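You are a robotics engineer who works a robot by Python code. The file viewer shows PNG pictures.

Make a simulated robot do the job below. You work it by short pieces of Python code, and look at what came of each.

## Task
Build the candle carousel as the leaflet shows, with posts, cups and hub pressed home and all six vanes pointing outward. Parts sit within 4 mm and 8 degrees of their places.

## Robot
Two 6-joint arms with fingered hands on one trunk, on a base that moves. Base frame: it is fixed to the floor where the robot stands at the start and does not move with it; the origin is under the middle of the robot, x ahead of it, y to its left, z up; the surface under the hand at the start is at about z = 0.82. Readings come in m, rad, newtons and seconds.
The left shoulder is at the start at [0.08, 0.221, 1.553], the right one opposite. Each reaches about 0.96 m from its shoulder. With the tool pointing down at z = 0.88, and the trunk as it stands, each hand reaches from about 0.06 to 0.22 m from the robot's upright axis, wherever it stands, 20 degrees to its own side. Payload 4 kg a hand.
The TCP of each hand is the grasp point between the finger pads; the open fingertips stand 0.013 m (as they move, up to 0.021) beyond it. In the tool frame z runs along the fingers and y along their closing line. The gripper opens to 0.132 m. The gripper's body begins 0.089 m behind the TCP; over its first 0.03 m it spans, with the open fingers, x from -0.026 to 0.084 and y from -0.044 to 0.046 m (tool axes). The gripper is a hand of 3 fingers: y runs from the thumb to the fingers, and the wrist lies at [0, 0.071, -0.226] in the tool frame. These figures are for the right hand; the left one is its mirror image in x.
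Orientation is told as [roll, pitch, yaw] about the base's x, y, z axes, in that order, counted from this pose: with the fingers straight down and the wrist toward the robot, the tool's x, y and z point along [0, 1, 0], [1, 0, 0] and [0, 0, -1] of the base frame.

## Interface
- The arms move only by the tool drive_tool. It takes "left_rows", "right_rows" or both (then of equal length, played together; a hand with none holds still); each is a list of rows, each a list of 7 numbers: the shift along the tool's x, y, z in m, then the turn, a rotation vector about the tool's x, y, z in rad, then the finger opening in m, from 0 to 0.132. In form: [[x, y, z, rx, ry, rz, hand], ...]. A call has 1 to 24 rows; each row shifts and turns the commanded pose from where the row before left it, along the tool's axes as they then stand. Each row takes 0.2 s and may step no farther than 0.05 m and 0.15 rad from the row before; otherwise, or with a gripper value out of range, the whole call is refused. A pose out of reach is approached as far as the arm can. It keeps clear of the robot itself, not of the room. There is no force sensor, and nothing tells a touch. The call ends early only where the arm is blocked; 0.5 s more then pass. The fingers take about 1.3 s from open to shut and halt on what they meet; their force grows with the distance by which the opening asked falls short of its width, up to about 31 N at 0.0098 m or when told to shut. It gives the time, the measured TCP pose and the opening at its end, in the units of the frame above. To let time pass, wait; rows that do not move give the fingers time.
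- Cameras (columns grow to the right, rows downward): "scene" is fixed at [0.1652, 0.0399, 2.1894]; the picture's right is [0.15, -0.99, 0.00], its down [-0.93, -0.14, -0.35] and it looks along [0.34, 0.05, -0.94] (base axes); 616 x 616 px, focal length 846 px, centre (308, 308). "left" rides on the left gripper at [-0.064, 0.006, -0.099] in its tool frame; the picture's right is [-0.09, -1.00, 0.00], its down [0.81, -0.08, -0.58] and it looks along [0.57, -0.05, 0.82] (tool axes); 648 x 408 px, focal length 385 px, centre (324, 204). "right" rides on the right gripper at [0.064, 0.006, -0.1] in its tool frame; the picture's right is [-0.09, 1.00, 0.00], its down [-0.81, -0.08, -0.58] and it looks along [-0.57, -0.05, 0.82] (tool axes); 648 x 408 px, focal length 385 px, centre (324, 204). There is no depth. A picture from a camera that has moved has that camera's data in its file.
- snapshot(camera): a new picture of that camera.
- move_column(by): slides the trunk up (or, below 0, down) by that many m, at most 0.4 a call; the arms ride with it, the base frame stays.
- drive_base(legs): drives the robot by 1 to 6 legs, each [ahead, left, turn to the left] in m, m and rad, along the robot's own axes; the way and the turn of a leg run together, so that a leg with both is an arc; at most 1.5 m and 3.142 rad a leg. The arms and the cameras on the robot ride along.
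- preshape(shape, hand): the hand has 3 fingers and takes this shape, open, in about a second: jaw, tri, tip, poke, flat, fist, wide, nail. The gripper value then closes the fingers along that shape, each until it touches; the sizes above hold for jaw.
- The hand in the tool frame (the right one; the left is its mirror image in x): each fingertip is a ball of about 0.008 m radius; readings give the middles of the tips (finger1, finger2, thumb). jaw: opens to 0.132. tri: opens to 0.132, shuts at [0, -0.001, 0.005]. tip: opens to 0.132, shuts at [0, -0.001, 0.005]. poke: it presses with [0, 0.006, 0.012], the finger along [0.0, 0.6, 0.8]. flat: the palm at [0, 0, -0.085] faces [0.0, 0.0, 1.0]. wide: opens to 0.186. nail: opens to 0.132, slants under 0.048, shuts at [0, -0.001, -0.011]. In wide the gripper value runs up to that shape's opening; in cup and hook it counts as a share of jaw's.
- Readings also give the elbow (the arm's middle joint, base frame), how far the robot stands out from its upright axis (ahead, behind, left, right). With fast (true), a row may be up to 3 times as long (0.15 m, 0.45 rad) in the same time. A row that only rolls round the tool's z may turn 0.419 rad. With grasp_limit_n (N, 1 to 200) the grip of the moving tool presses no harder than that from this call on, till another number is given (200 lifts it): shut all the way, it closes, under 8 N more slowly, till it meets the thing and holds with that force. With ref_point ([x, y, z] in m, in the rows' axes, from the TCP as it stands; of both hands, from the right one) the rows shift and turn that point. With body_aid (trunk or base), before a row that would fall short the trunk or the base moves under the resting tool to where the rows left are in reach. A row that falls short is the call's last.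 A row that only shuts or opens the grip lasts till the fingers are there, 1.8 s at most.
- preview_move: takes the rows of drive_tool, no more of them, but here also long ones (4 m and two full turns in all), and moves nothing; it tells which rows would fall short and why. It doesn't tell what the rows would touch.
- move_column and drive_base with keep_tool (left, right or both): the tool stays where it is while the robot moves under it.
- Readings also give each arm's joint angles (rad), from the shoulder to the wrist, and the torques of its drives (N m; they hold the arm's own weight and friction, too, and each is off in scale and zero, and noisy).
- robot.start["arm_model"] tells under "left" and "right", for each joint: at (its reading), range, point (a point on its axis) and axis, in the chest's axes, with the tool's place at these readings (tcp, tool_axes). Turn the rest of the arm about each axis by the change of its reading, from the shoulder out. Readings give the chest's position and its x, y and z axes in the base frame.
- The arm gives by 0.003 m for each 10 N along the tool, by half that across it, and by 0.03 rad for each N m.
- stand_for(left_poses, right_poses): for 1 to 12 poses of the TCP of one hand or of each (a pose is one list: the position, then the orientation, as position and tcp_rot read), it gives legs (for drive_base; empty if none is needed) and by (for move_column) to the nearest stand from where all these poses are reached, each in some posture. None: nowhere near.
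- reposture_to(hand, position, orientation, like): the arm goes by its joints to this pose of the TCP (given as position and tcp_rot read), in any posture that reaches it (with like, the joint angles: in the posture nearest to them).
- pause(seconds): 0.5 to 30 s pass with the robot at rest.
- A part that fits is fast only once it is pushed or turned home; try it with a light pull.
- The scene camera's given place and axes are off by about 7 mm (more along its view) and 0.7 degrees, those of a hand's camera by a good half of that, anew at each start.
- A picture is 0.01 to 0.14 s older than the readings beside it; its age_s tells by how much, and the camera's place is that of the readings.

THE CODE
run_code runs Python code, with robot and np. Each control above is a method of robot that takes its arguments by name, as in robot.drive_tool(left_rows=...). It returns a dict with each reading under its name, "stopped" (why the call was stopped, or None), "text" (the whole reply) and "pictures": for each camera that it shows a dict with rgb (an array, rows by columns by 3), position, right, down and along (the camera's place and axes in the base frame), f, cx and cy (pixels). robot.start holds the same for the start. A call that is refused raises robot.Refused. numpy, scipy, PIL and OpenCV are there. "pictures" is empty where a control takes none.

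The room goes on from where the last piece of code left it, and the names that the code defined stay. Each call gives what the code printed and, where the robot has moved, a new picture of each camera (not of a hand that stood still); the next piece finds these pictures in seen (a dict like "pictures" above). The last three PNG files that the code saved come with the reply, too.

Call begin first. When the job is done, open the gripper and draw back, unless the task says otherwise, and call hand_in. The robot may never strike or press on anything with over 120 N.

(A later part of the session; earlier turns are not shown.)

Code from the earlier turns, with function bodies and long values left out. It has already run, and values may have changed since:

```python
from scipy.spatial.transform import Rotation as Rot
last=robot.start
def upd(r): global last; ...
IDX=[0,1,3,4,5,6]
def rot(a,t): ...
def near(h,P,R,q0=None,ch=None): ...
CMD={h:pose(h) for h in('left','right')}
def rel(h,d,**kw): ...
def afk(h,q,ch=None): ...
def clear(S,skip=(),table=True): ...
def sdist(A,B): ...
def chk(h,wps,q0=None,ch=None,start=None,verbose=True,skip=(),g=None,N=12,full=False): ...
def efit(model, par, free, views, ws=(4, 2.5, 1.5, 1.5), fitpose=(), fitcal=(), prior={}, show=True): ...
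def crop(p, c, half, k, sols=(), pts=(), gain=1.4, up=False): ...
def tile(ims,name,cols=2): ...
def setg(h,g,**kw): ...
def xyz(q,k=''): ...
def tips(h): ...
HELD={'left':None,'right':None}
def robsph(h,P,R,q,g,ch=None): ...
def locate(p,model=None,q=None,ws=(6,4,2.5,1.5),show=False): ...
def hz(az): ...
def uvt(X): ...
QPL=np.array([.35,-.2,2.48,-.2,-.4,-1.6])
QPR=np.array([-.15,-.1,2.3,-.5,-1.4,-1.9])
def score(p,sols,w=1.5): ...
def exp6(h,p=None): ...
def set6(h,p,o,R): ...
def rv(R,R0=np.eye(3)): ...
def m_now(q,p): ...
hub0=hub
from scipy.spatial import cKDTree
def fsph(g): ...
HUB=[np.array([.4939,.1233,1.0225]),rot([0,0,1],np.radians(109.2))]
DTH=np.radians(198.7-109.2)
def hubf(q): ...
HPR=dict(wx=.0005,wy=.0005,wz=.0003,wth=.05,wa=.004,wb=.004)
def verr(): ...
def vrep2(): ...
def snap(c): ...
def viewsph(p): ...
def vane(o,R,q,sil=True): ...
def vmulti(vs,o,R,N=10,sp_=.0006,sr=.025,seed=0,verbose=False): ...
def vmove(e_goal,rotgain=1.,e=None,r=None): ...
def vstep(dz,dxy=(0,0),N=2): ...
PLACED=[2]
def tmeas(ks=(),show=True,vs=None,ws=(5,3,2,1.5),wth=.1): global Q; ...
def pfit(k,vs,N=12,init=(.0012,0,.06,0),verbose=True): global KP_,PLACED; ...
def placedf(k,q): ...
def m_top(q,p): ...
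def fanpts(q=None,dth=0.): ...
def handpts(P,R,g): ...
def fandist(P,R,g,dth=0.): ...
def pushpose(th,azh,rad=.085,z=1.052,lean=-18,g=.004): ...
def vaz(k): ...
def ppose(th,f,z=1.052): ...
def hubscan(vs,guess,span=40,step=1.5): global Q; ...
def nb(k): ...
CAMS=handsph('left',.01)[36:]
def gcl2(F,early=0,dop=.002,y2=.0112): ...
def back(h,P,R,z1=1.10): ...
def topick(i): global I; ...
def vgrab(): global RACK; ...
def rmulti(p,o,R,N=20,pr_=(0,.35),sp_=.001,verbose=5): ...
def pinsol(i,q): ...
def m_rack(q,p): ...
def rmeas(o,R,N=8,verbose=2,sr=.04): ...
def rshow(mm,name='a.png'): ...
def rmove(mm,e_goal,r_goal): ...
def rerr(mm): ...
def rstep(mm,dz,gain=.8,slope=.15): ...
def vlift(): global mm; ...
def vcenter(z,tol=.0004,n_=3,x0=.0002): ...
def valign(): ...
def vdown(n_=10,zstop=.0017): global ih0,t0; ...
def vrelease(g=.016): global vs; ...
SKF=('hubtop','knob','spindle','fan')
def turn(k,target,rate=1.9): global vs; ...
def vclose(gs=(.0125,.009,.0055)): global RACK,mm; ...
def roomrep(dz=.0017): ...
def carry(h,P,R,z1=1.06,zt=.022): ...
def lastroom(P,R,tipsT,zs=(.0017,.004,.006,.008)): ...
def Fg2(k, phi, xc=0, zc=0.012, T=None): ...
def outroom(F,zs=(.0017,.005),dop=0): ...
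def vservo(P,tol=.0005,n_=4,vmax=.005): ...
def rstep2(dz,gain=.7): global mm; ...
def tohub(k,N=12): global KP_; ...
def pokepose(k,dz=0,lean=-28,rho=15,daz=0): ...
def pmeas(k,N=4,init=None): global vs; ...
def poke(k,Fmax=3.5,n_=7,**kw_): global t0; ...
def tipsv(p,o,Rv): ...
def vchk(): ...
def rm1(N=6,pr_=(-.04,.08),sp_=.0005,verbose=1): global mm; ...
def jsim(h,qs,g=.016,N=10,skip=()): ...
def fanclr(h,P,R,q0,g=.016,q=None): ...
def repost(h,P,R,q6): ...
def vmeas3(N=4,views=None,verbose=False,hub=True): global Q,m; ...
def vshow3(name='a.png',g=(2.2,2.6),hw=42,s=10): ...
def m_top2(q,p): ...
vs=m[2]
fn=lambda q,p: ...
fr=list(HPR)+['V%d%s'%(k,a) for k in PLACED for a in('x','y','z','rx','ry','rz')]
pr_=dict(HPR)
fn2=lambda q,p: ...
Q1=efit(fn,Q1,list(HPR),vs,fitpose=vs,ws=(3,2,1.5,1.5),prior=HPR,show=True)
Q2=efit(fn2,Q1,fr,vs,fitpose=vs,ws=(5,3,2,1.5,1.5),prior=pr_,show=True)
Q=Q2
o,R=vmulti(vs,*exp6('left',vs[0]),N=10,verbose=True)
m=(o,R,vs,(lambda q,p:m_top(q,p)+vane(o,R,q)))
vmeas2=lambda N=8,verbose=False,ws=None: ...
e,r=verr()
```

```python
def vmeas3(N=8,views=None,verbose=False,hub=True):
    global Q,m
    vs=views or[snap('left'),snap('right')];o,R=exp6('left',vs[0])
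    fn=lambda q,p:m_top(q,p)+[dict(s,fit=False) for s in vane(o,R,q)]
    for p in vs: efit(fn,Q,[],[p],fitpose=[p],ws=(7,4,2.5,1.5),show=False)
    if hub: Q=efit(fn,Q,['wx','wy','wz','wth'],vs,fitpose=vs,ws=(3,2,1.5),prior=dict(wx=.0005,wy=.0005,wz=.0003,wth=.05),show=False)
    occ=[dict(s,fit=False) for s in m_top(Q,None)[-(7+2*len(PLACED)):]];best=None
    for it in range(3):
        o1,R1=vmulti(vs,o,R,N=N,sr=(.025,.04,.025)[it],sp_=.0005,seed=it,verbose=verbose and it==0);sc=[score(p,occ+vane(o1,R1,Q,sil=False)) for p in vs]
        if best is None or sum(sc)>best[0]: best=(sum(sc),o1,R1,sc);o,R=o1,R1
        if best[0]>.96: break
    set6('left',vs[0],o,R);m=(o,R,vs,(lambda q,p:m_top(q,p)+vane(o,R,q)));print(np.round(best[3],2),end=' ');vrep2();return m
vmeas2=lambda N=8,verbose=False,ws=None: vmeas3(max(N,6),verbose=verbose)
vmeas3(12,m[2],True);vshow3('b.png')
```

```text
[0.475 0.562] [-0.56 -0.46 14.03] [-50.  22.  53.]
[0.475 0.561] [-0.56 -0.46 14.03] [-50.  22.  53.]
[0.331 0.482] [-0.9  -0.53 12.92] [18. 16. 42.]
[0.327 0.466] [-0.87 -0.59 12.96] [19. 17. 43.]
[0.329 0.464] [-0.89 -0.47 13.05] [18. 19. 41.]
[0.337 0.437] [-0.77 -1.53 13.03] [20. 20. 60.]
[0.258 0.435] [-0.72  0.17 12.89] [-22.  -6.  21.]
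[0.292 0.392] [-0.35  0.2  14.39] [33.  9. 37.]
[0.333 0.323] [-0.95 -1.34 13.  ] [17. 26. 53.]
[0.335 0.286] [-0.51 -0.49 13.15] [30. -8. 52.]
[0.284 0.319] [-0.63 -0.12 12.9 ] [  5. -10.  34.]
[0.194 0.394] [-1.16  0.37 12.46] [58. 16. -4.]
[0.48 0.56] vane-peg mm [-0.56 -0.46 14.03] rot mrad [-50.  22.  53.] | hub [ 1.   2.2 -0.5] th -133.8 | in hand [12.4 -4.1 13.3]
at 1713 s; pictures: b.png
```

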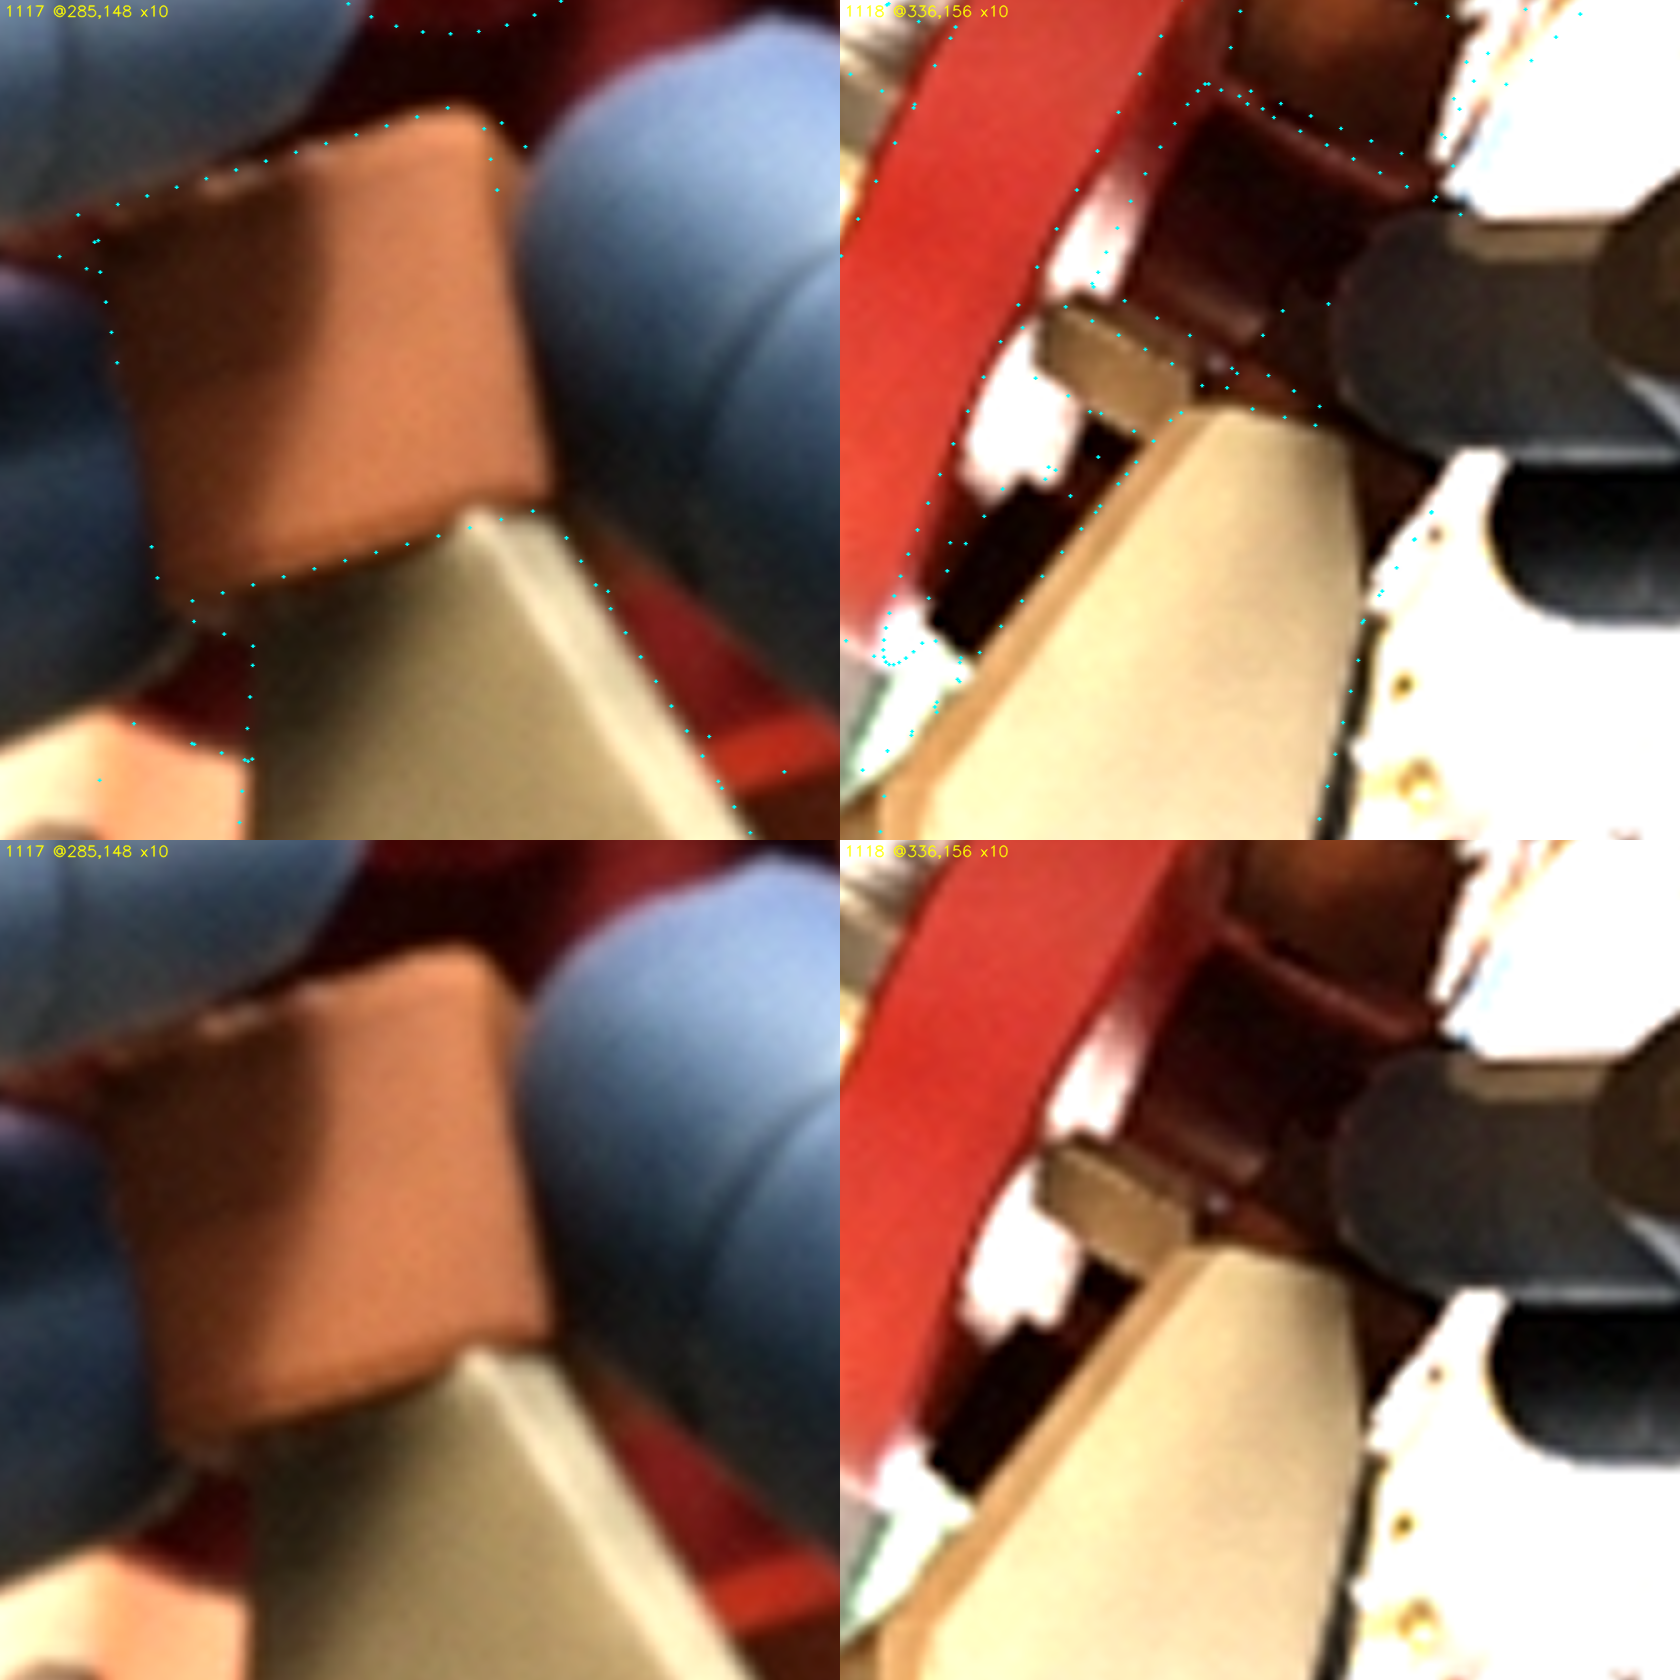

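```python
e,r=verr();vmove([0.0003,0,.0145],.55,e,r-[0,.02,0]);vmeas3(8);vcenter(.014,tol=.00045,n_=3,x0=.0003);tips('left')
```

```text
[0.41 0.57] vane-peg mm [ 0.4  -0.54 13.87] rot mrad [-8. 17. 13.] | hub [ 0.9  2.1 -0.5] th -133.7 | in hand [12.7 -4.2 13.8]
[0.43 0.56] vane-peg mm [-0.14  0.32 14.77] rot mrad [-11.  16.  11.] | hub [ 1.1  2.1 -0.4] th -133.7 | in hand [12.7 -4.2 13.8]
[0.44 0.52] vane-peg mm [ 0.15  0.62 14.36] rot mrad [-11.  17.  11.] | hub [ 1.1  2.1 -0.5] th -133.7 | in hand [12.7 -4.2 13.8]
[0.43 0.57] vane-peg mm [ 0.04  0.16 14.02] rot mrad [-11.  21.   9.] | hub [ 1.1  2.1 -0.5] th -133.8 | in hand [12.5 -4.2 13.6]
left open 0.0073 tips [[-11.8, 10.8, 3.7], [12.6, 13.6, 5.3], [0.9, -11.9, 3.5]]
at 1716 s; pictures: scene
```

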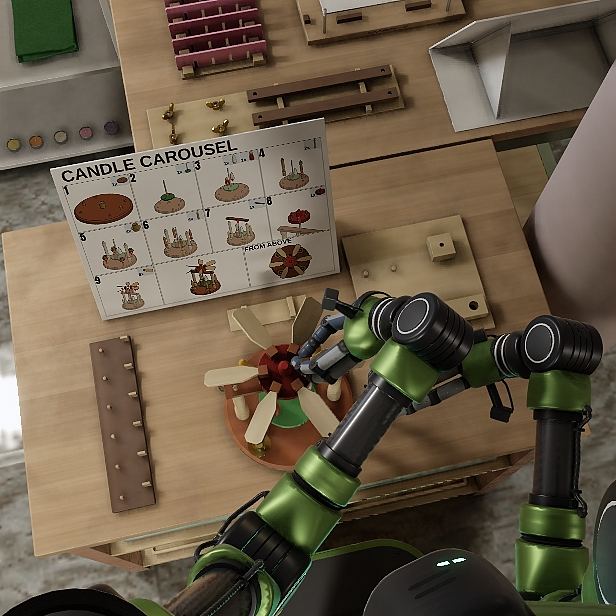

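```python
vdown(4);vshow3('a.png')
```

```text
[0.43 0.55] vane-peg mm [ 0.48  0.39 12.94] rot mrad [-11.  20.   9.] | hub [ 1.1  2.2 -0.5] th -133.7 | in hand [12.5 -4.2 13.7]
     slip mm [-0.   -0.03 -0.12] mrad [-0.  0. -0.] F [ 1.3  1.2 -0.9]
[0.44 0.53] vane-peg mm [-0.04 -0.22 11.26] rot mrad [-6.  9.  9.] | hub [ 0.9  2.1 -0.4] th -133.7 | in hand [12.7 -4.2 13.6]
     slip mm [ 0.11 -0.06 -0.19] mrad [  3. -12.   0.] F [ 0.8 -0.1 -1.7]
[0.44 0.56] vane-peg mm [ 0.27  0.37 10.21] rot mrad [-9. 17. 10.] | hub [ 0.8  2.  -0.5] th -133.8 | in hand [12.6 -4.2 13.6]
     slip mm [ 0.06 -0.05 -0.08] mrad [ 2. -4.  1.] F [ 1.5  0.4 -0.9]
[0.46 0.53] vane-peg mm [0.19 0.37 8.4 ] rot mrad [-13.  14.   9.] | hub [ 1.   2.2 -0.4] th -133.7 | in hand [12.7 -4.1 13.7]
     slip mm [ 0.07 -0.13 -0.18] mrad [-3. -7.  1.] F [ 1.1  1.  -0.9]
at 1718 s; pictures: scene, left, a.png
```

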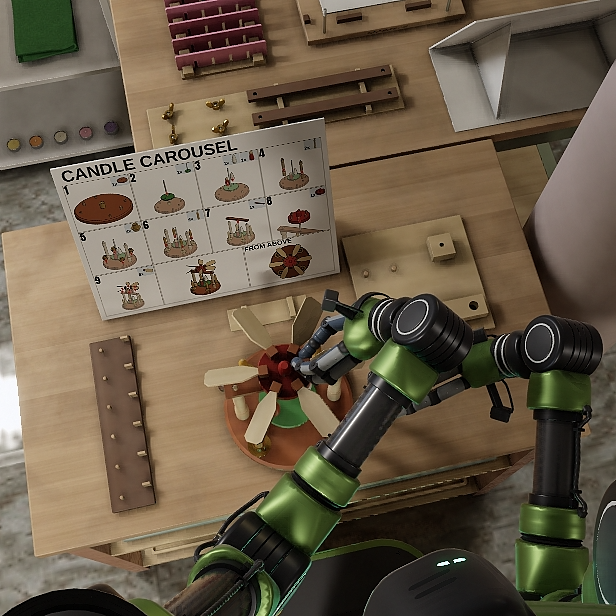

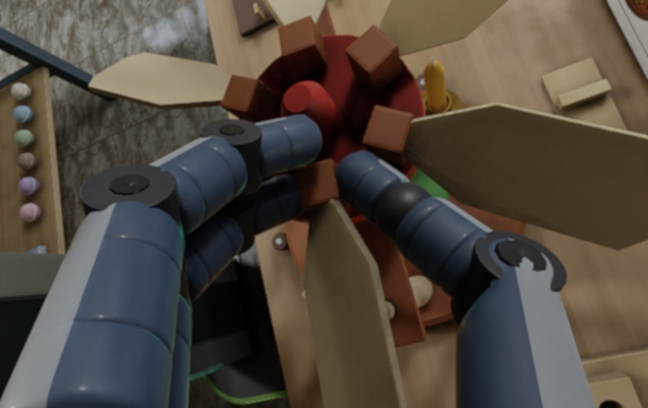

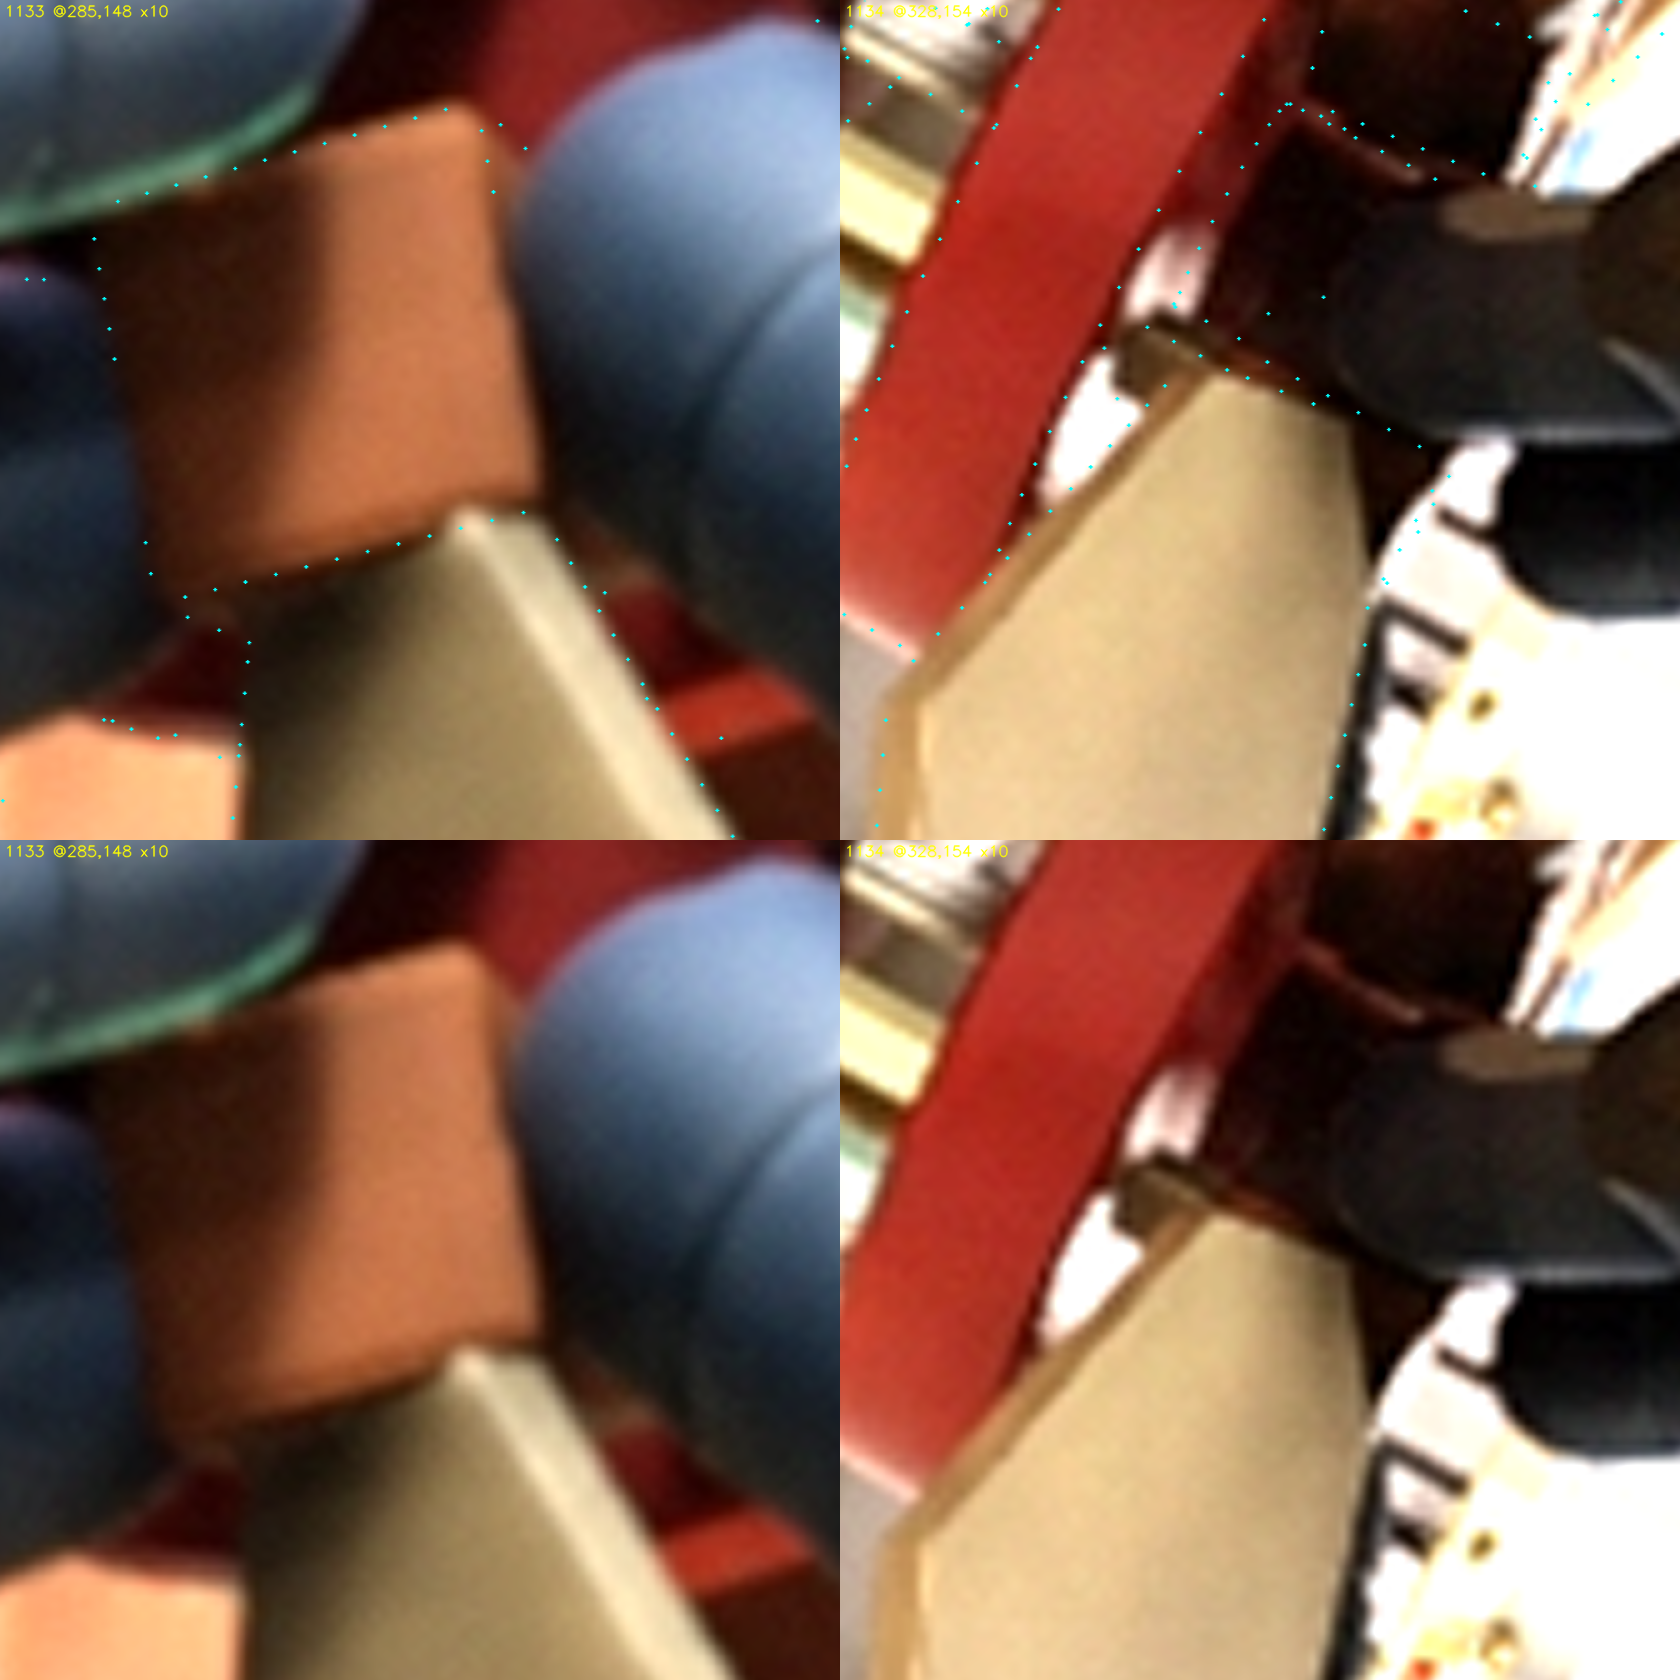

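```python
vdown(5,zstop=.0016);vshow3('a.png');tips('left')
```

```text
[0.45 0.55] vane-peg mm [ 0.14 -0.09  6.86] rot mrad [-9. 12.  7.] | hub [ 0.7  2.1 -0.4] th -133.7 | in hand [12.6 -4.2 13.5]
     slip mm [0.08 0.06 0.1 ] mrad [ 2. -3. -1.] F [-0.  -0.1 -0.2]
[0.46 0.56] vane-peg mm [0.57 0.15 4.75] rot mrad [-9. 20.  8.] | hub [ 0.8  2.2 -0.6] th -133.7 | in hand [12.5 -4.2 13.5]
     slip mm [0.02 0.1  0.19] mrad [ 3.  5. -0.] F [ 0.1 -1.4  0.1]
[0.46 0.56] vane-peg mm [ 0.1  -0.09  2.62] rot mrad [-8. 16.  7.] | hub [ 0.8  2.5 -0.5] th -133.7 | in hand [12.5 -4.1 13.5]
     slip mm [0.03 0.08 0.18] mrad [ 4.  2. -1.] F [-1.6 -1.6  0.9]
[0.48 0.57] vane-peg mm [0.11 0.24 2.16] rot mrad [ 3. 15. -1.] | hub [ 0.6  2.2 -0.5] th -133.7 | in hand [12.5 -4.  13.4]
     slip mm [0.1  0.01 0.35] mrad [15. -0. -8.] F [ 0.1 -0.8 -2. ]
[0.5  0.59] vane-peg mm [0.15 0.75 2.07] rot mrad [ 18.  18. -18.] | hub [-0.2  1.4 -0.9] th -133.7 | in hand [12.3 -2.7 12.6]
     slip mm [ 0.23 -1.04  1.52] mrad [ 28.   5. -27.] F [-0.9 -0.3 -6.3]
stop
left open 0.0079 tips [[-12.1, 7.5, 4.0], [11.9, 14.0, 5.7], [-0.3, -10.0, 3.1]]
at 1721 s; pictures: scene, left, a.png
```

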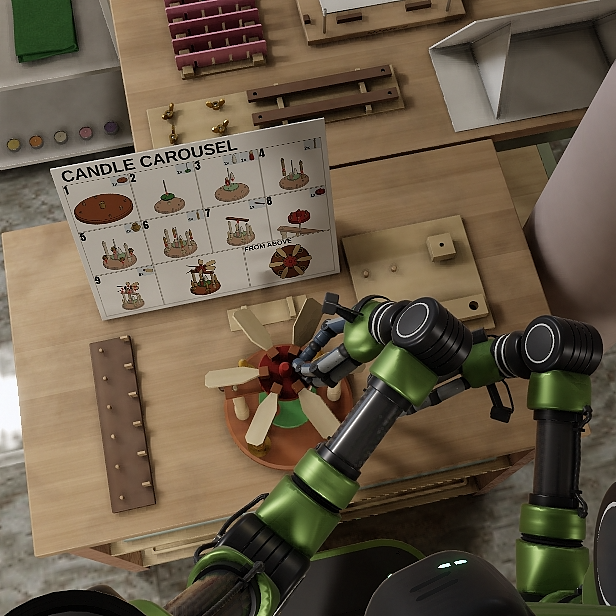

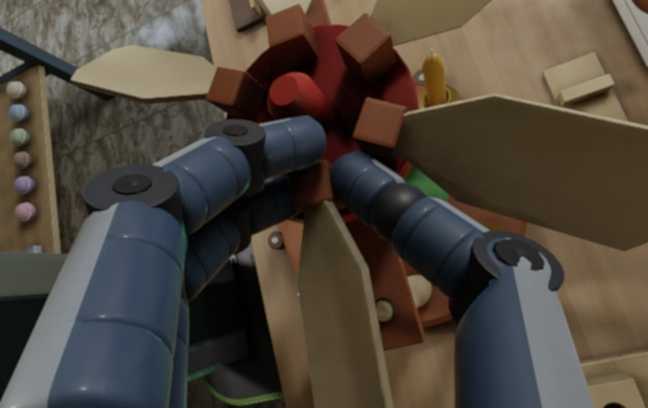

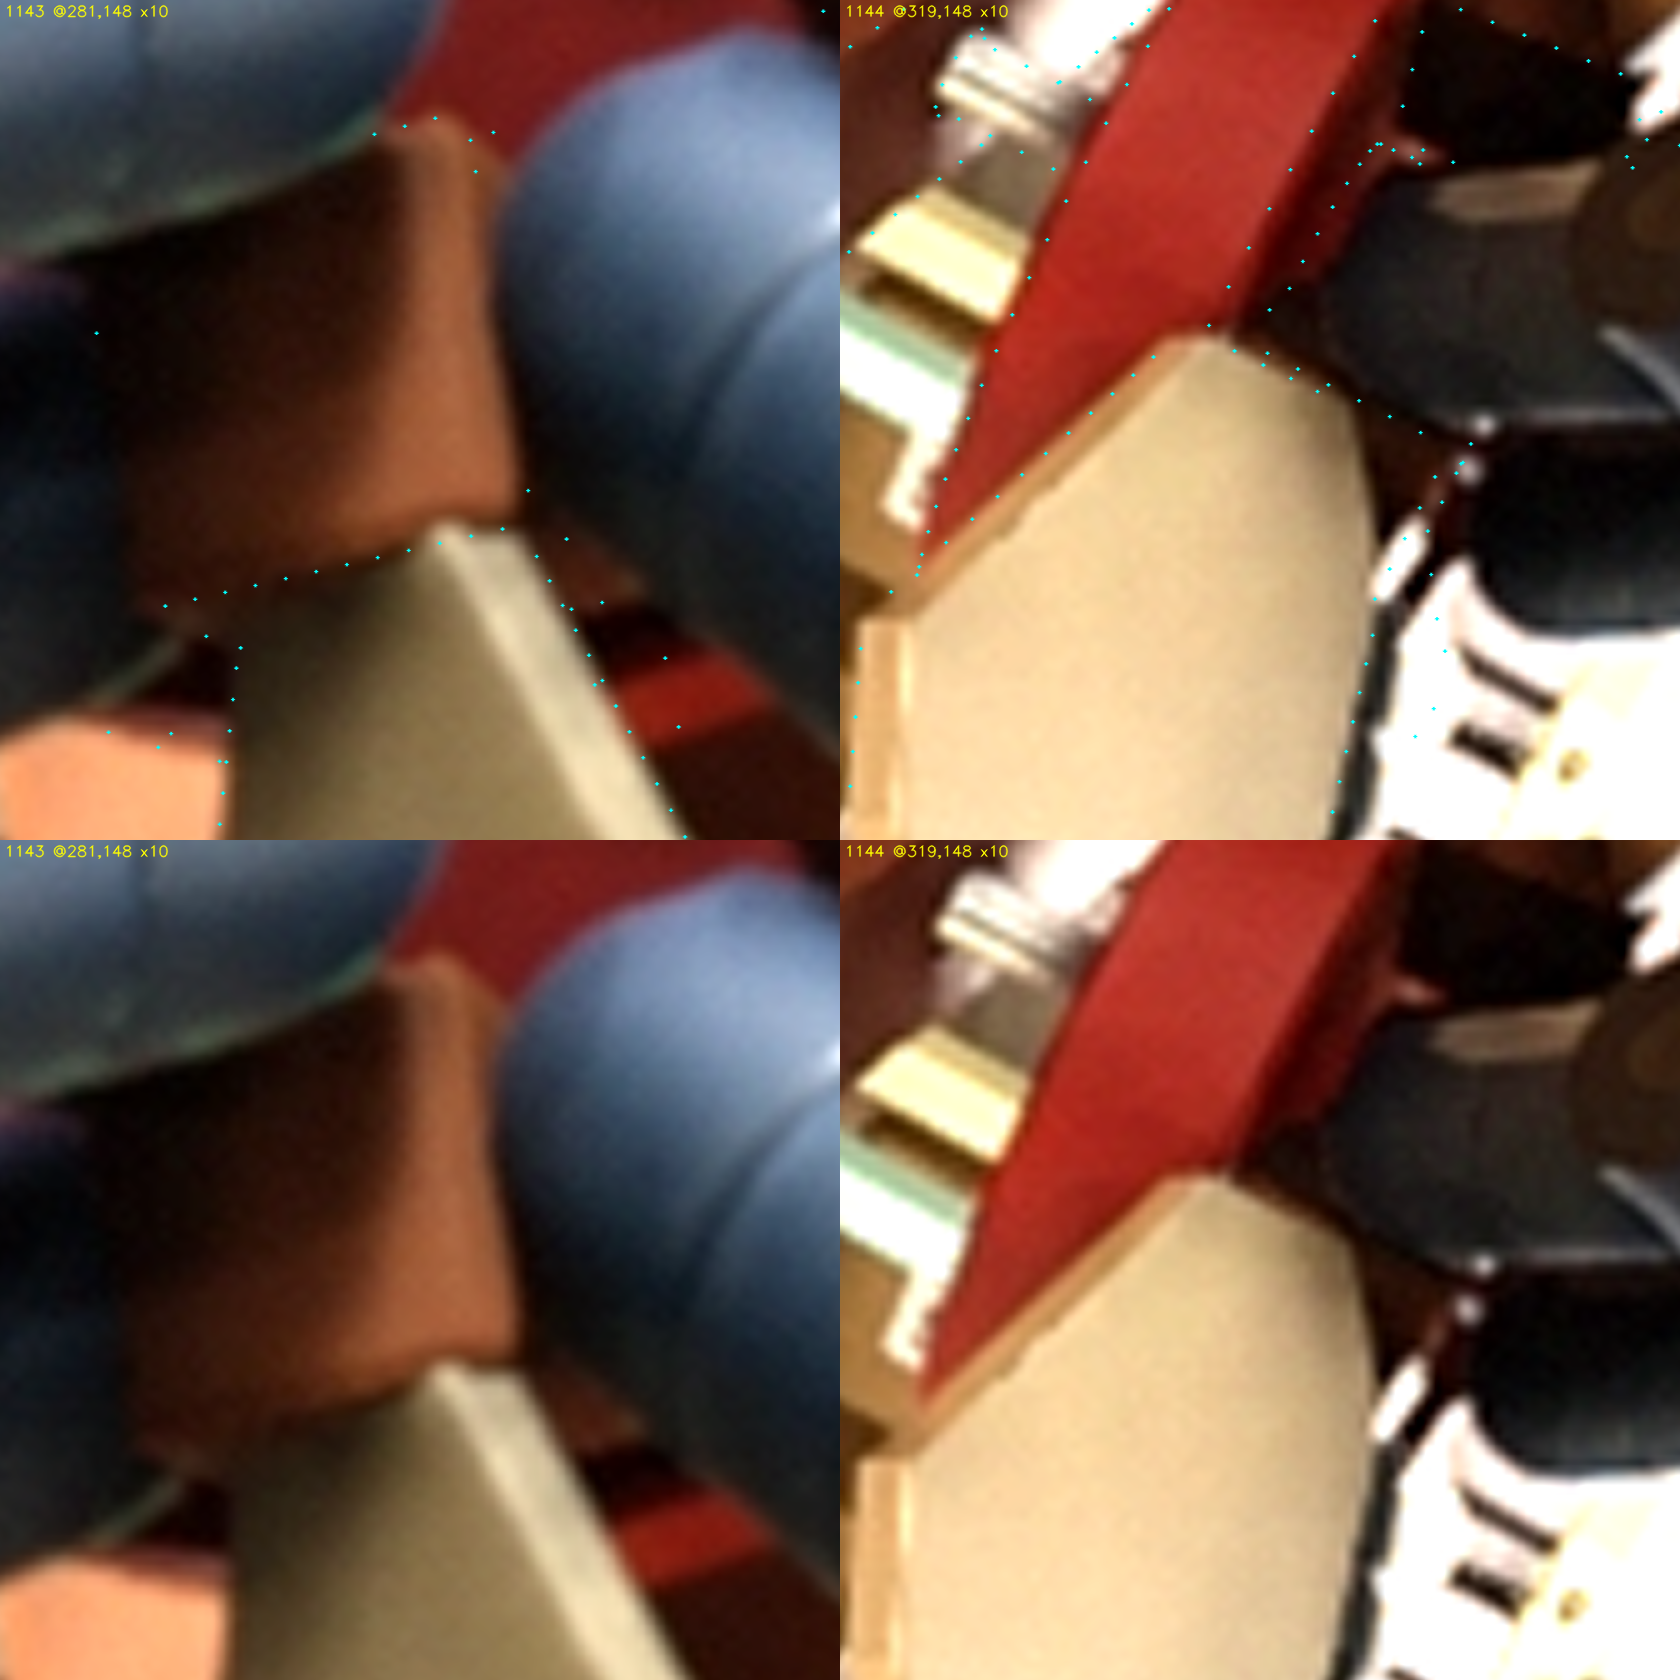

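```python
rel('left',[0,0,.0018],step=.002,quiet=True)
setg('left',.016,grasp_limit_n=8);upd(robot.pause(seconds=.5));tips('left')
rel('left',[0,0,.008],step=.003,quiet=True);rel('left',[0,0,.03],step=.008,quiet=True)
HELD['left']=None;PLACED.append(1)
Q.update(V1x=0.,V1y=0.,V1z=.0019,V1rx=.02,V1ry=.07,V1rz=0.,wa=0.,wb=.01)
vs=[snap('left'),snap('right')]
for p in vs: locate(p,m_top,ws=(8,5,3,2,1.5))
hubscan(vs,np.degrees(Q['wth']),6,1);tmeas(vs=vs,ws=(7,5,3,2,1.5),show=False);pfit(1,vs,8,init=(.0019,.02,.07,0),verbose=False)
print('hub th',np.degrees(Q['wth']))
tile([crop(vs[0],(380,200),(200,200),2.2,m_top(Q,vs[0]),gain=1.5),crop(vs[1],(360,180),(150,150),2.93,m_top(Q,vs[1]))],'a.png')
```

```text
left open 0.0153 tips [[-11.7, 11.0, 3.5], [11.0, 16.6, 6.2], [-0.2, -13.6, 2.8]]
scan [[0.74, -132.7], [0.71, -133.7], [0.62, -134.7]]
vane 1 mm [-0.35  0.16  2.36] deg [ 0.2  4.8 -0.5]
hub th -132.73896268445998
at 1726 s; pictures: scene, left, a.png
```

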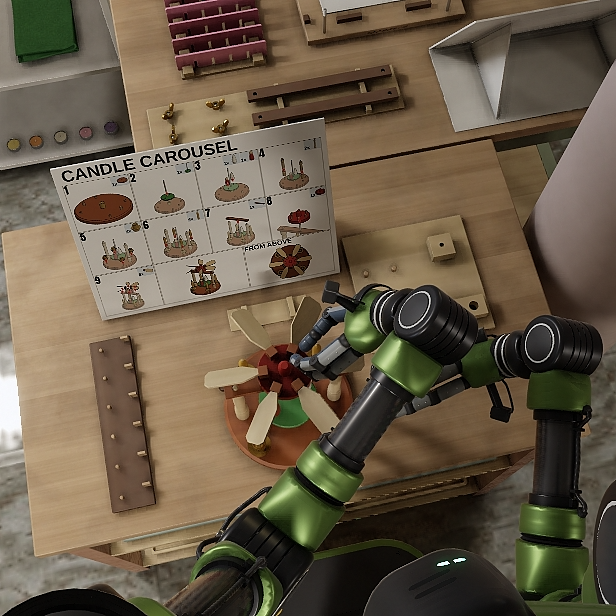

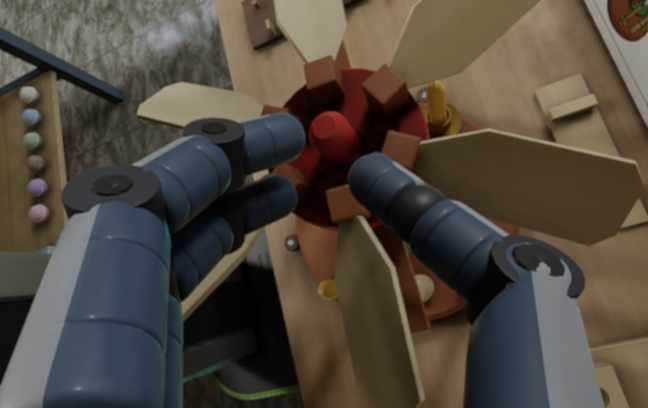

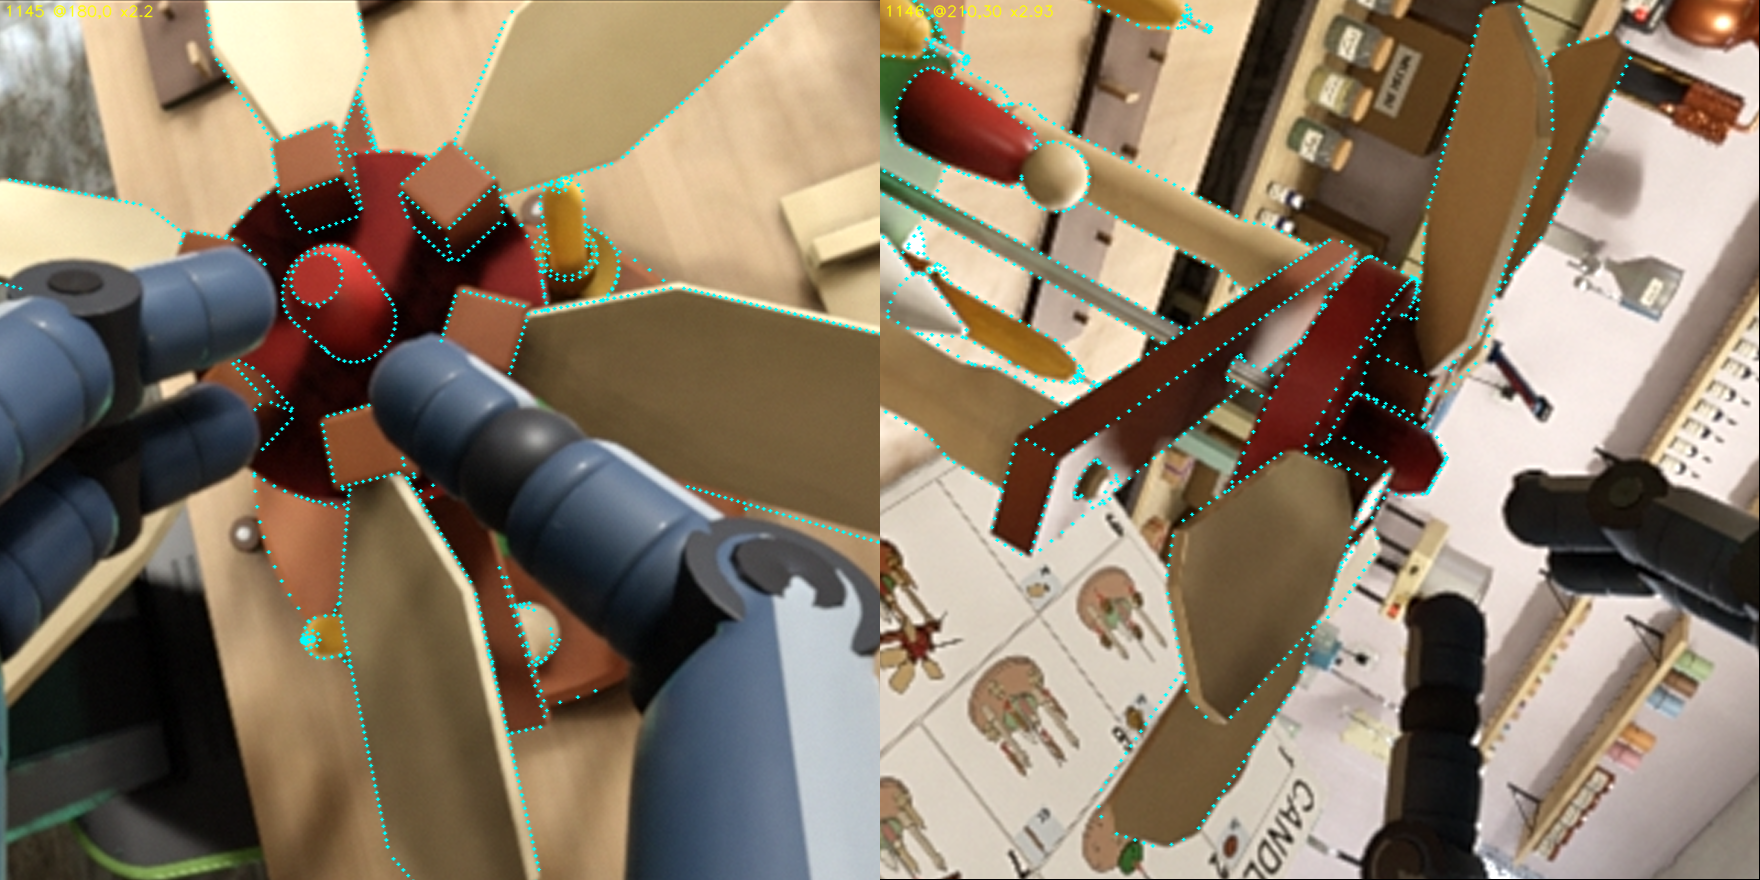

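```python
print(SKF,DTH,np.degrees(DTH),[round(vaz(k),1) for k in range(6)])
S4=fsph(.004)[0];print(np.round(S4[[0,19,38]],4))
FP0=fanpts();TF=cKDTree(FP0);hc=np.array([Q['wx'],Q['wy'],0])
def pp2(th,R,rad=.088,z=1.046):
    T=S4[[0,19,38],:3]@R.T;i=T[:,2].argmin();return hc+[0,0,z]+hz(th)*rad-T[i],i,np.sort(T[:,2])[1]-T[i,2]
def fd2(P,R,dth,i):
    # gaps to the fan turned by dth: pushing tip, all other parts
    S=np.vstack([S4,CAMS]);X=P+S[:,:3]@R.T;X=hc+(X-hc)@rot([0,0,1],np.radians(dth));d=TF.query(X)[0]-S[:,3]
    mk=np.zeros(len(S),bool);mk[19*i:19*i+4]=True;return d[mk].min(),d[~mk].min()
qc=np.array(last['left_joint angles'])[IDX];Rc=CMD['left'][1];rs=np.random.RandomState(0);out=[]
for it in range(500):
    R=Rot.from_rotvec(rs.randn(3)*[.35,.35,.5]).as_matrix()@Rc
    for k in (0,1,5):
        a0=vaz(k);ok=True;mg_=9;g_=9
        for t in (0,.5,1):
            th=a0-9+64*t;P,i,dz=pp2(th,R);a,b=fd2(P,R,64*t,i);g_=min(g_,b)
            if b<.005: ok=False;break
        if not ok: continue
        for t in (-.25,.5,1):
            th=a0-9+64*t;P,i,dz=pp2(th,R);q_,mg=near('left',P,R,qc)
            if q_ is None or q_[3]<1 or q_[4]<.3: ok=False;break
            mg_=min(mg_,mg,(q_[1]+.42)*2)
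        if ok and mg_>.1: out.append((round(g_*1e3,1),round(mg_,2),k,int(i),round(dz*1e3,1),round(np.linalg.norm(rv(R,Rc)),2),R))
out.sort(key=lambda x:-min(x[0],12)-10*min(x[1],.3)+2*x[5])
for x in out[:12]: print(x[:6],np.round(x[6][:,2],2))
```

```text
('hubtop', 'knob', 'spindle', 'fan') 1.5620696805349248 89.49999999999999 [np.float64(-132.7), np.float64(-72.7), np.float64(-12.7), np.float64(47.3), np.float64(107.3), np.float64(167.3)]
[[-0.012   0.0103  0.005   0.008 ]
 [ 0.012   0.0103  0.005   0.008 ]
 [ 0.     -0.011   0.0043  0.008 ]]
at 1726 s; pictures: none, as the robot has not moved
```

```python
SG={g:fsph(g)[0] for g in (.03,.06,.09)}
def pp2(th,R,g,rad=.088,z=1.046):
    T=SG[g][[0,19,38],:3]@R.T;i=T[:,2].argmin();return hc+[0,0,z]+hz(th)*rad-T[i],i,np.sort(T[:,2])[1]-T[i,2]
def fd2(P,R,g,dth,i):
    S=np.vstack([SG[g],CAMS]);X=P+S[:,:3]@R.T;X=hc+(X-hc)@rot([0,0,1],np.radians(dth));d=TF.query(X)[0]-S[:,3]
    mk=np.zeros(len(S),bool);mk[19*i:19*i+4]=True;return d[mk].min(),d[~mk].min()
out=[];cnt=[0,0]
for it in range(1500):
    g=(.03,.06,.09)[it%3];R=Rot.from_rotvec(Rc[:,0]*0+rs.randn(3)*[.4,.4,.5]).as_matrix()@Rc
    for k in (0,1,5):
        a0=vaz(k);ok=True;mg_=9;g_=9
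        for t in (0,.5,1):
            th=a0-9+64*t;P,i,dz=pp2(th,R,g);a,b=fd2(P,R,g,64*t,i);g_=min(g_,b)
            if b<.004 or i==2: ok=False;break
        if not ok: continue
        cnt[0]+=1
        for t in (-.25,.5,1):
            th=a0-9+64*t;P,i,dz=pp2(th,R,g);q_,mg=near('left',P,R,qc)
            if q_ is None or q_[3]<.5 or q_[4]<.3: ok=False;break
            mg_=min(mg_,mg,(q_[1]+.42)*2)
        if ok and mg_>.1: out.append((round(g_*1e3,1),round(mg_,2),k,int(i),round(dz*1e3,1),round(np.linalg.norm(rv(R,Rc)),2),g,R))
out.sort(key=lambda x:-min(x[0],12)-10*min(x[1],.3)+2*x[5]);print(cnt,len(out))
for x in out[:12]: print(x[:7],np.round(x[7][:,2],2),np.round(x[7][:,1],2))
```

```text
[287, 0] 216
(np.float64(10.9), 0.48, 1, 1, np.float64(6.6), np.float64(0.54), 0.06) [ 0.05  0.91 -0.42] [-0.99  0.09  0.06]
(np.float64(10.8), 0.57, 1, 1, np.float64(7.7), np.float64(0.52), 0.09) [ 0.12  0.85 -0.5 ] [-0.99  0.16  0.03]
(np.float64(10.6), 0.64, 1, 1, np.float64(7.2), np.float64(0.57), 0.09) [ 0.21  0.83 -0.52] [-0.96  0.27  0.03]
(np.float64(10.3), 0.55, 1, 1, np.float64(18.4), np.float64(0.56), 0.09) [ 0.13  0.85 -0.52] [-0.99  0.1  -0.07]
(np.float64(10.0), 0.57, 1, 1, np.float64(3.5), np.float64(0.49), 0.09) [ 0.12  0.84 -0.54] [-0.98  0.18  0.06]
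(np.float64(9.6), 0.35, 1, 1, np.float64(1.1), np.float64(0.37), 0.06) [-0.18  0.82 -0.54] [-0.98 -0.14  0.12]
(np.float64(9.4), 0.35, 1, 1, np.float64(19.9), np.float64(0.74), 0.06) [-0.01  0.87 -0.49] [-0.95 -0.16 -0.27]
(np.float64(9.0), 0.55, 1, 1, np.float64(15.7), np.float64(0.54), 0.06) [ 0.14  0.81 -0.57] [-0.99  0.12 -0.07]
(np.float64(9.0), 0.26, 1, 1, np.float64(5.7), np.float64(0.5), 0.09) [-0.32  0.74 -0.59] [-0.93 -0.37  0.04]
(np.float64(8.9), 0.47, 1, 1, np.float64(19.1), np.float64(0.68), 0.06) [ 0.11  0.83 -0.55] [-0.97 -0.04 -0.25]
(np.float64(8.8), 0.66, 1, 1, np.float64(19.6), np.float64(0.63), 0.09) [ 0.25  0.79 -0.56] [-0.97  0.21 -0.13]
(np.float64(9.8), np.float64(0.27), 0, 1, np.float64(1.5), np.float64(0.98), 0.06) [ 0.58  0.68 -0.45] [-0.72  0.69  0.12]
at 1726 s; pictures: none, as the robot has not moved
```

```python
cand=[x for x in out if x[4]>15][0];g_p,Rp=cand[6],cand[7];print(cand[:7])
a0=vaz(1);ths=np.linspace(a0-26,a0-9+64,41)
WP=[(pp2(t,Rp,g_p)[0],Rp) for t in ths]
print('fan gaps',[tuple(np.round(np.array(fd2(P_,Rp,g_p,max(0,t-(a0-9)),1))*1e3,1)) for (P_,_),t in list(zip(WP,ths))[::4]])
q_=qc;SL=[]
for P_,_ in [(WP[0][0]+[0,0,.045],0)]+WP[::5]:
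    q_=near('left',P_,Rp,q_)[0];S=robsph('left',P_,Rp,q_,g_p,None);SL.append(S);d=clear(S,SKF);k=min(d,key=d.get);print(np.round(q_,2),k,round(d[k]*1e3),end=' | ')
SL=np.vstack(SL);Pr,Rr=CMD['right'];qr=np.array(last['right_joint angles'])[IDX];print()
for dx,dy,dz in[(0,0,0),(0,-.08,0),(0,-.12,0),(0,-.16,0),(0,-.2,0),(-.04,-.16,0),(-.04,-.2,0),(-.04,-.16,-.04),(0,-.12,-.04),(-.08,-.2,0)]:
    P_=Pr+[dx,dy,dz];q_,mg=near('right',P_,Rr,qr);S=robsph('right',P_,Rr,q_,.132,None);d=clear(S,());k=min(d,key=d.get)
    print((dx,dy,dz),np.round(q_,2),round(mg,2),'to left %.0f'%(sdist(S,SL)*1e3),k,round(d[k]*1e3),'pillar',round(d['pillar']*1e3))
print(QPL,QPR)
```

```text
(np.float64(10.3), 0.55, 1, 1, np.float64(18.4), np.float64(0.56), 0.09)
fan gaps [(np.float64(17.5), np.float64(20.4)), (np.float64(8.2), np.float64(19.1)), (np.float64(1.2), np.float64(11.5)), (np.float64(0.6), np.float64(11.3)), (np.float64(0.6), np.float64(11.7)), (np.float64(0.6), np.float64(11.9)), (np.float64(0.6), np.float64(11.7)), (np.float64(0.6), np.float64(11.1)), (np.float64(0.6), np.float64(10.7)), (np.float64(0.6), np.float64(10.4)), (np.float64(0.6), np.float64(10.3))]
[-1.12  0.25  1.52  1.95  1.5   0.18] postRpin 81 | [-1.12  0.25  1.4   1.94  1.46  0.3 ] beam0 41 | [-1.1   0.28  1.35  1.94  1.43  0.31] beam0 35 | [-1.07  0.31  1.3   1.94  1.41  0.31] postRpin 29 | [-1.05  0.34  1.27  1.94  1.38  0.31] postRpin 28 | [-1.02  0.36  1.24  1.94  1.35  0.31] postRpin 31 | [-0.99  0.37  1.22  1.95  1.32  0.31] beam0 36 | [-0.96  0.38  1.21  1.95  1.29  0.3 ] beam1 44 | [-0.93  0.38  1.21  1.95  1.26  0.29] beam0 50 | [-0.9   0.37  1.22  1.96  1.24  0.27] beam1 56 | 
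(0, 0, 0) [ 0.3  -0.26  2.03  0.53 -1.65 -2.08] 0.36 to left -35 fan 50 pillar 231
(0, -0.08, 0) [ 0.58 -0.24  2.02  0.55 -1.79 -2.31] 0.22 to left -28 fan 111 pillar 196
(0, -0.12, 0) [ 0.71 -0.21  1.99  0.55 -1.86 -2.42] 0.15 to left -16 fan 147 pillar 184
(0, -0.16, 0) [ 0.83 -0.17  1.95  0.54 -1.93 -2.53] 0.08 to left 3 table 154 pillar 175
(0, -0.2, 0) [ 0.94 -0.12  1.9   0.53 -1.98 -2.62] 0.03 to left 27 table 154 pillar 170
(-0.04, -0.16, 0) [ 0.89 -0.26  2.04  0.53 -1.95 -2.59] 0.06 to left 4 table 154 pillar 215
(-0.04, -0.2, 0) [ 1.01 -0.2   1.98  0.52 -2.01 -2.69] -0.0 to left 29 table 154 pillar 210
(-0.04, -0.16, -0.04) [ 0.89 -0.27  1.92  0.51 -1.85 -2.65] 0.16 to left 37 table 114 pillar 215
(0, -0.12, -0.04) [ 0.71 -0.22  1.88  0.53 -1.76 -2.49] 0.25 to left 21 table 114 pillar 184
(-0.08, -0.2, 0) [ 1.09 -0.29  2.06  0.5  -2.04 -2.78] -0.03 to left 42 fan 240 pillar 250
[ 0.35 -0.2   2.48 -0.2  -0.4  -1.6 ] [-0.15 -0.1   2.3  -0.5  -1.4  -1.9 ]
at 1726 s; pictures: none, as the robot has not moved
```

```python
Pq,Rq=afk('right',QPR)[:2];S=robsph('right',Pq,Rq,QPR,.132,None);print(np.round(Pq,3),np.round(uvt(Pq),3),np.round(Rq[:,2],2),sdist(S,SL))
W1=[(Pr+[-.02,-.09,-.015],Rr)];print(chk('right',W1,full=True))
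q1_=near('right',*W1[0],qr)[0]
for qe in ([.1,-.3,2.05,.4,-1.4,-2.2],[-.15,-.3,2.1,.2,-1.3,-2.0],list(QPR)):
    Pq,Rq=afk('right',np.array(qe))[:2];S=robsph('right',Pq,Rq,np.array(qe),.132,None);print('to left path',round(sdist(S,SL)*1e3),np.round(Rq[:,2],2));jsim('right',[q1_,qe],g=.132)
```

```text
[ 0.648 -0.045  1.15 ] [ 0.589 -0.274  1.15 ] [ 0.38  0.39 -0.84] -0.05807423432868081
wp [ 0.4695 -0.1363  1.0308] q [ 0.63 -0.29  2.01  0.54 -1.77 -2.39] margin 0.23 min 0.23 jump 0.03 clear (0.054, 'fan')
(0.23392171551251972, (0.054, 'fan'), np.float64(0.028036264557031787))
to left path -81 [-0.34  0.73 -0.59]
[ 0.1  -0.3   2.05  0.4  -1.4  -2.2 ] TCP uvz [ 0.445 -0.185  1.017] zmin 1.017 (0.005, 'fan')
to left path -92 [-0.27  0.69 -0.67]
[-0.15 -0.3   2.1   0.2  -1.3  -2.  ] TCP uvz [ 0.458 -0.137  1.023] zmin 1.015 (-0.039, 'other')
to left path -58 [ 0.38  0.39 -0.84]
[-0.15 -0.1   2.3  -0.5  -1.4  -1.9 ] TCP uvz [ 0.589 -0.274  1.15 ] zmin 1.025 (-0.048, 'other')
at 1726 s; pictures: none, as the robot has not moved
```

```python
for qe in ([.85,-.3,2.05,.4,-1.55,-2.3],[.95,-.3,2.15,.2,-1.5,-2.0],[1.05,-.25,2.2,.1,-1.5,-1.8],[.9,-.25,2.2,0,-1.5,-1.8]):
    Pq,Rq=afk('right',np.array(qe))[:2];S=robsph('right',Pq,Rq,np.array(qe),.132,None);d=clear(S,());print('to left path',round(sdist(S,SL)*1e3),np.round(Pq,3),np.round(Rq[:,2],2),'pillar',round(d['pillar']*1e3),'table',round(d['table']*1e3));jsim('right',[q1_,qe],g=.132)
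```

```text
to left path 39 [ 0.533 -0.222  1.012] [ 0.07  0.8  -0.59] pillar 210 table 130
[ 0.85 -0.3   2.05  0.4  -1.55 -2.3 ] TCP uvz [ 0.418 -0.398  1.012] zmin 1.012 (0.116, 'other')
to left path 65 [ 0.565 -0.299  1.031] [ 0.38  0.62 -0.69] pillar 185 table 155
[ 0.95 -0.3   2.15  0.2  -1.5  -2.  ] TCP uvz [ 0.42  -0.482  1.031] zmin 1.024 (0.116, 'other')
to left path 74 [ 0.587 -0.374  1.063] [ 0.58  0.43 -0.69] pillar 167 table 190
[ 1.05 -0.25  2.2   0.1  -1.5  -1.8 ] TCP uvz [ 0.414 -0.56   1.063] zmin 1.030 (0.116, 'other')
to left path 59 [ 0.596 -0.342  1.054] [ 0.49  0.43 -0.75] pillar 156 table 186
[ 0.9  -0.25  2.2   0.   -1.5  -1.8 ] TCP uvz [ 0.433 -0.533  1.054] zmin 1.026 (0.116, 'other')
at 1726 s; pictures: none, as the robot has not moved
```

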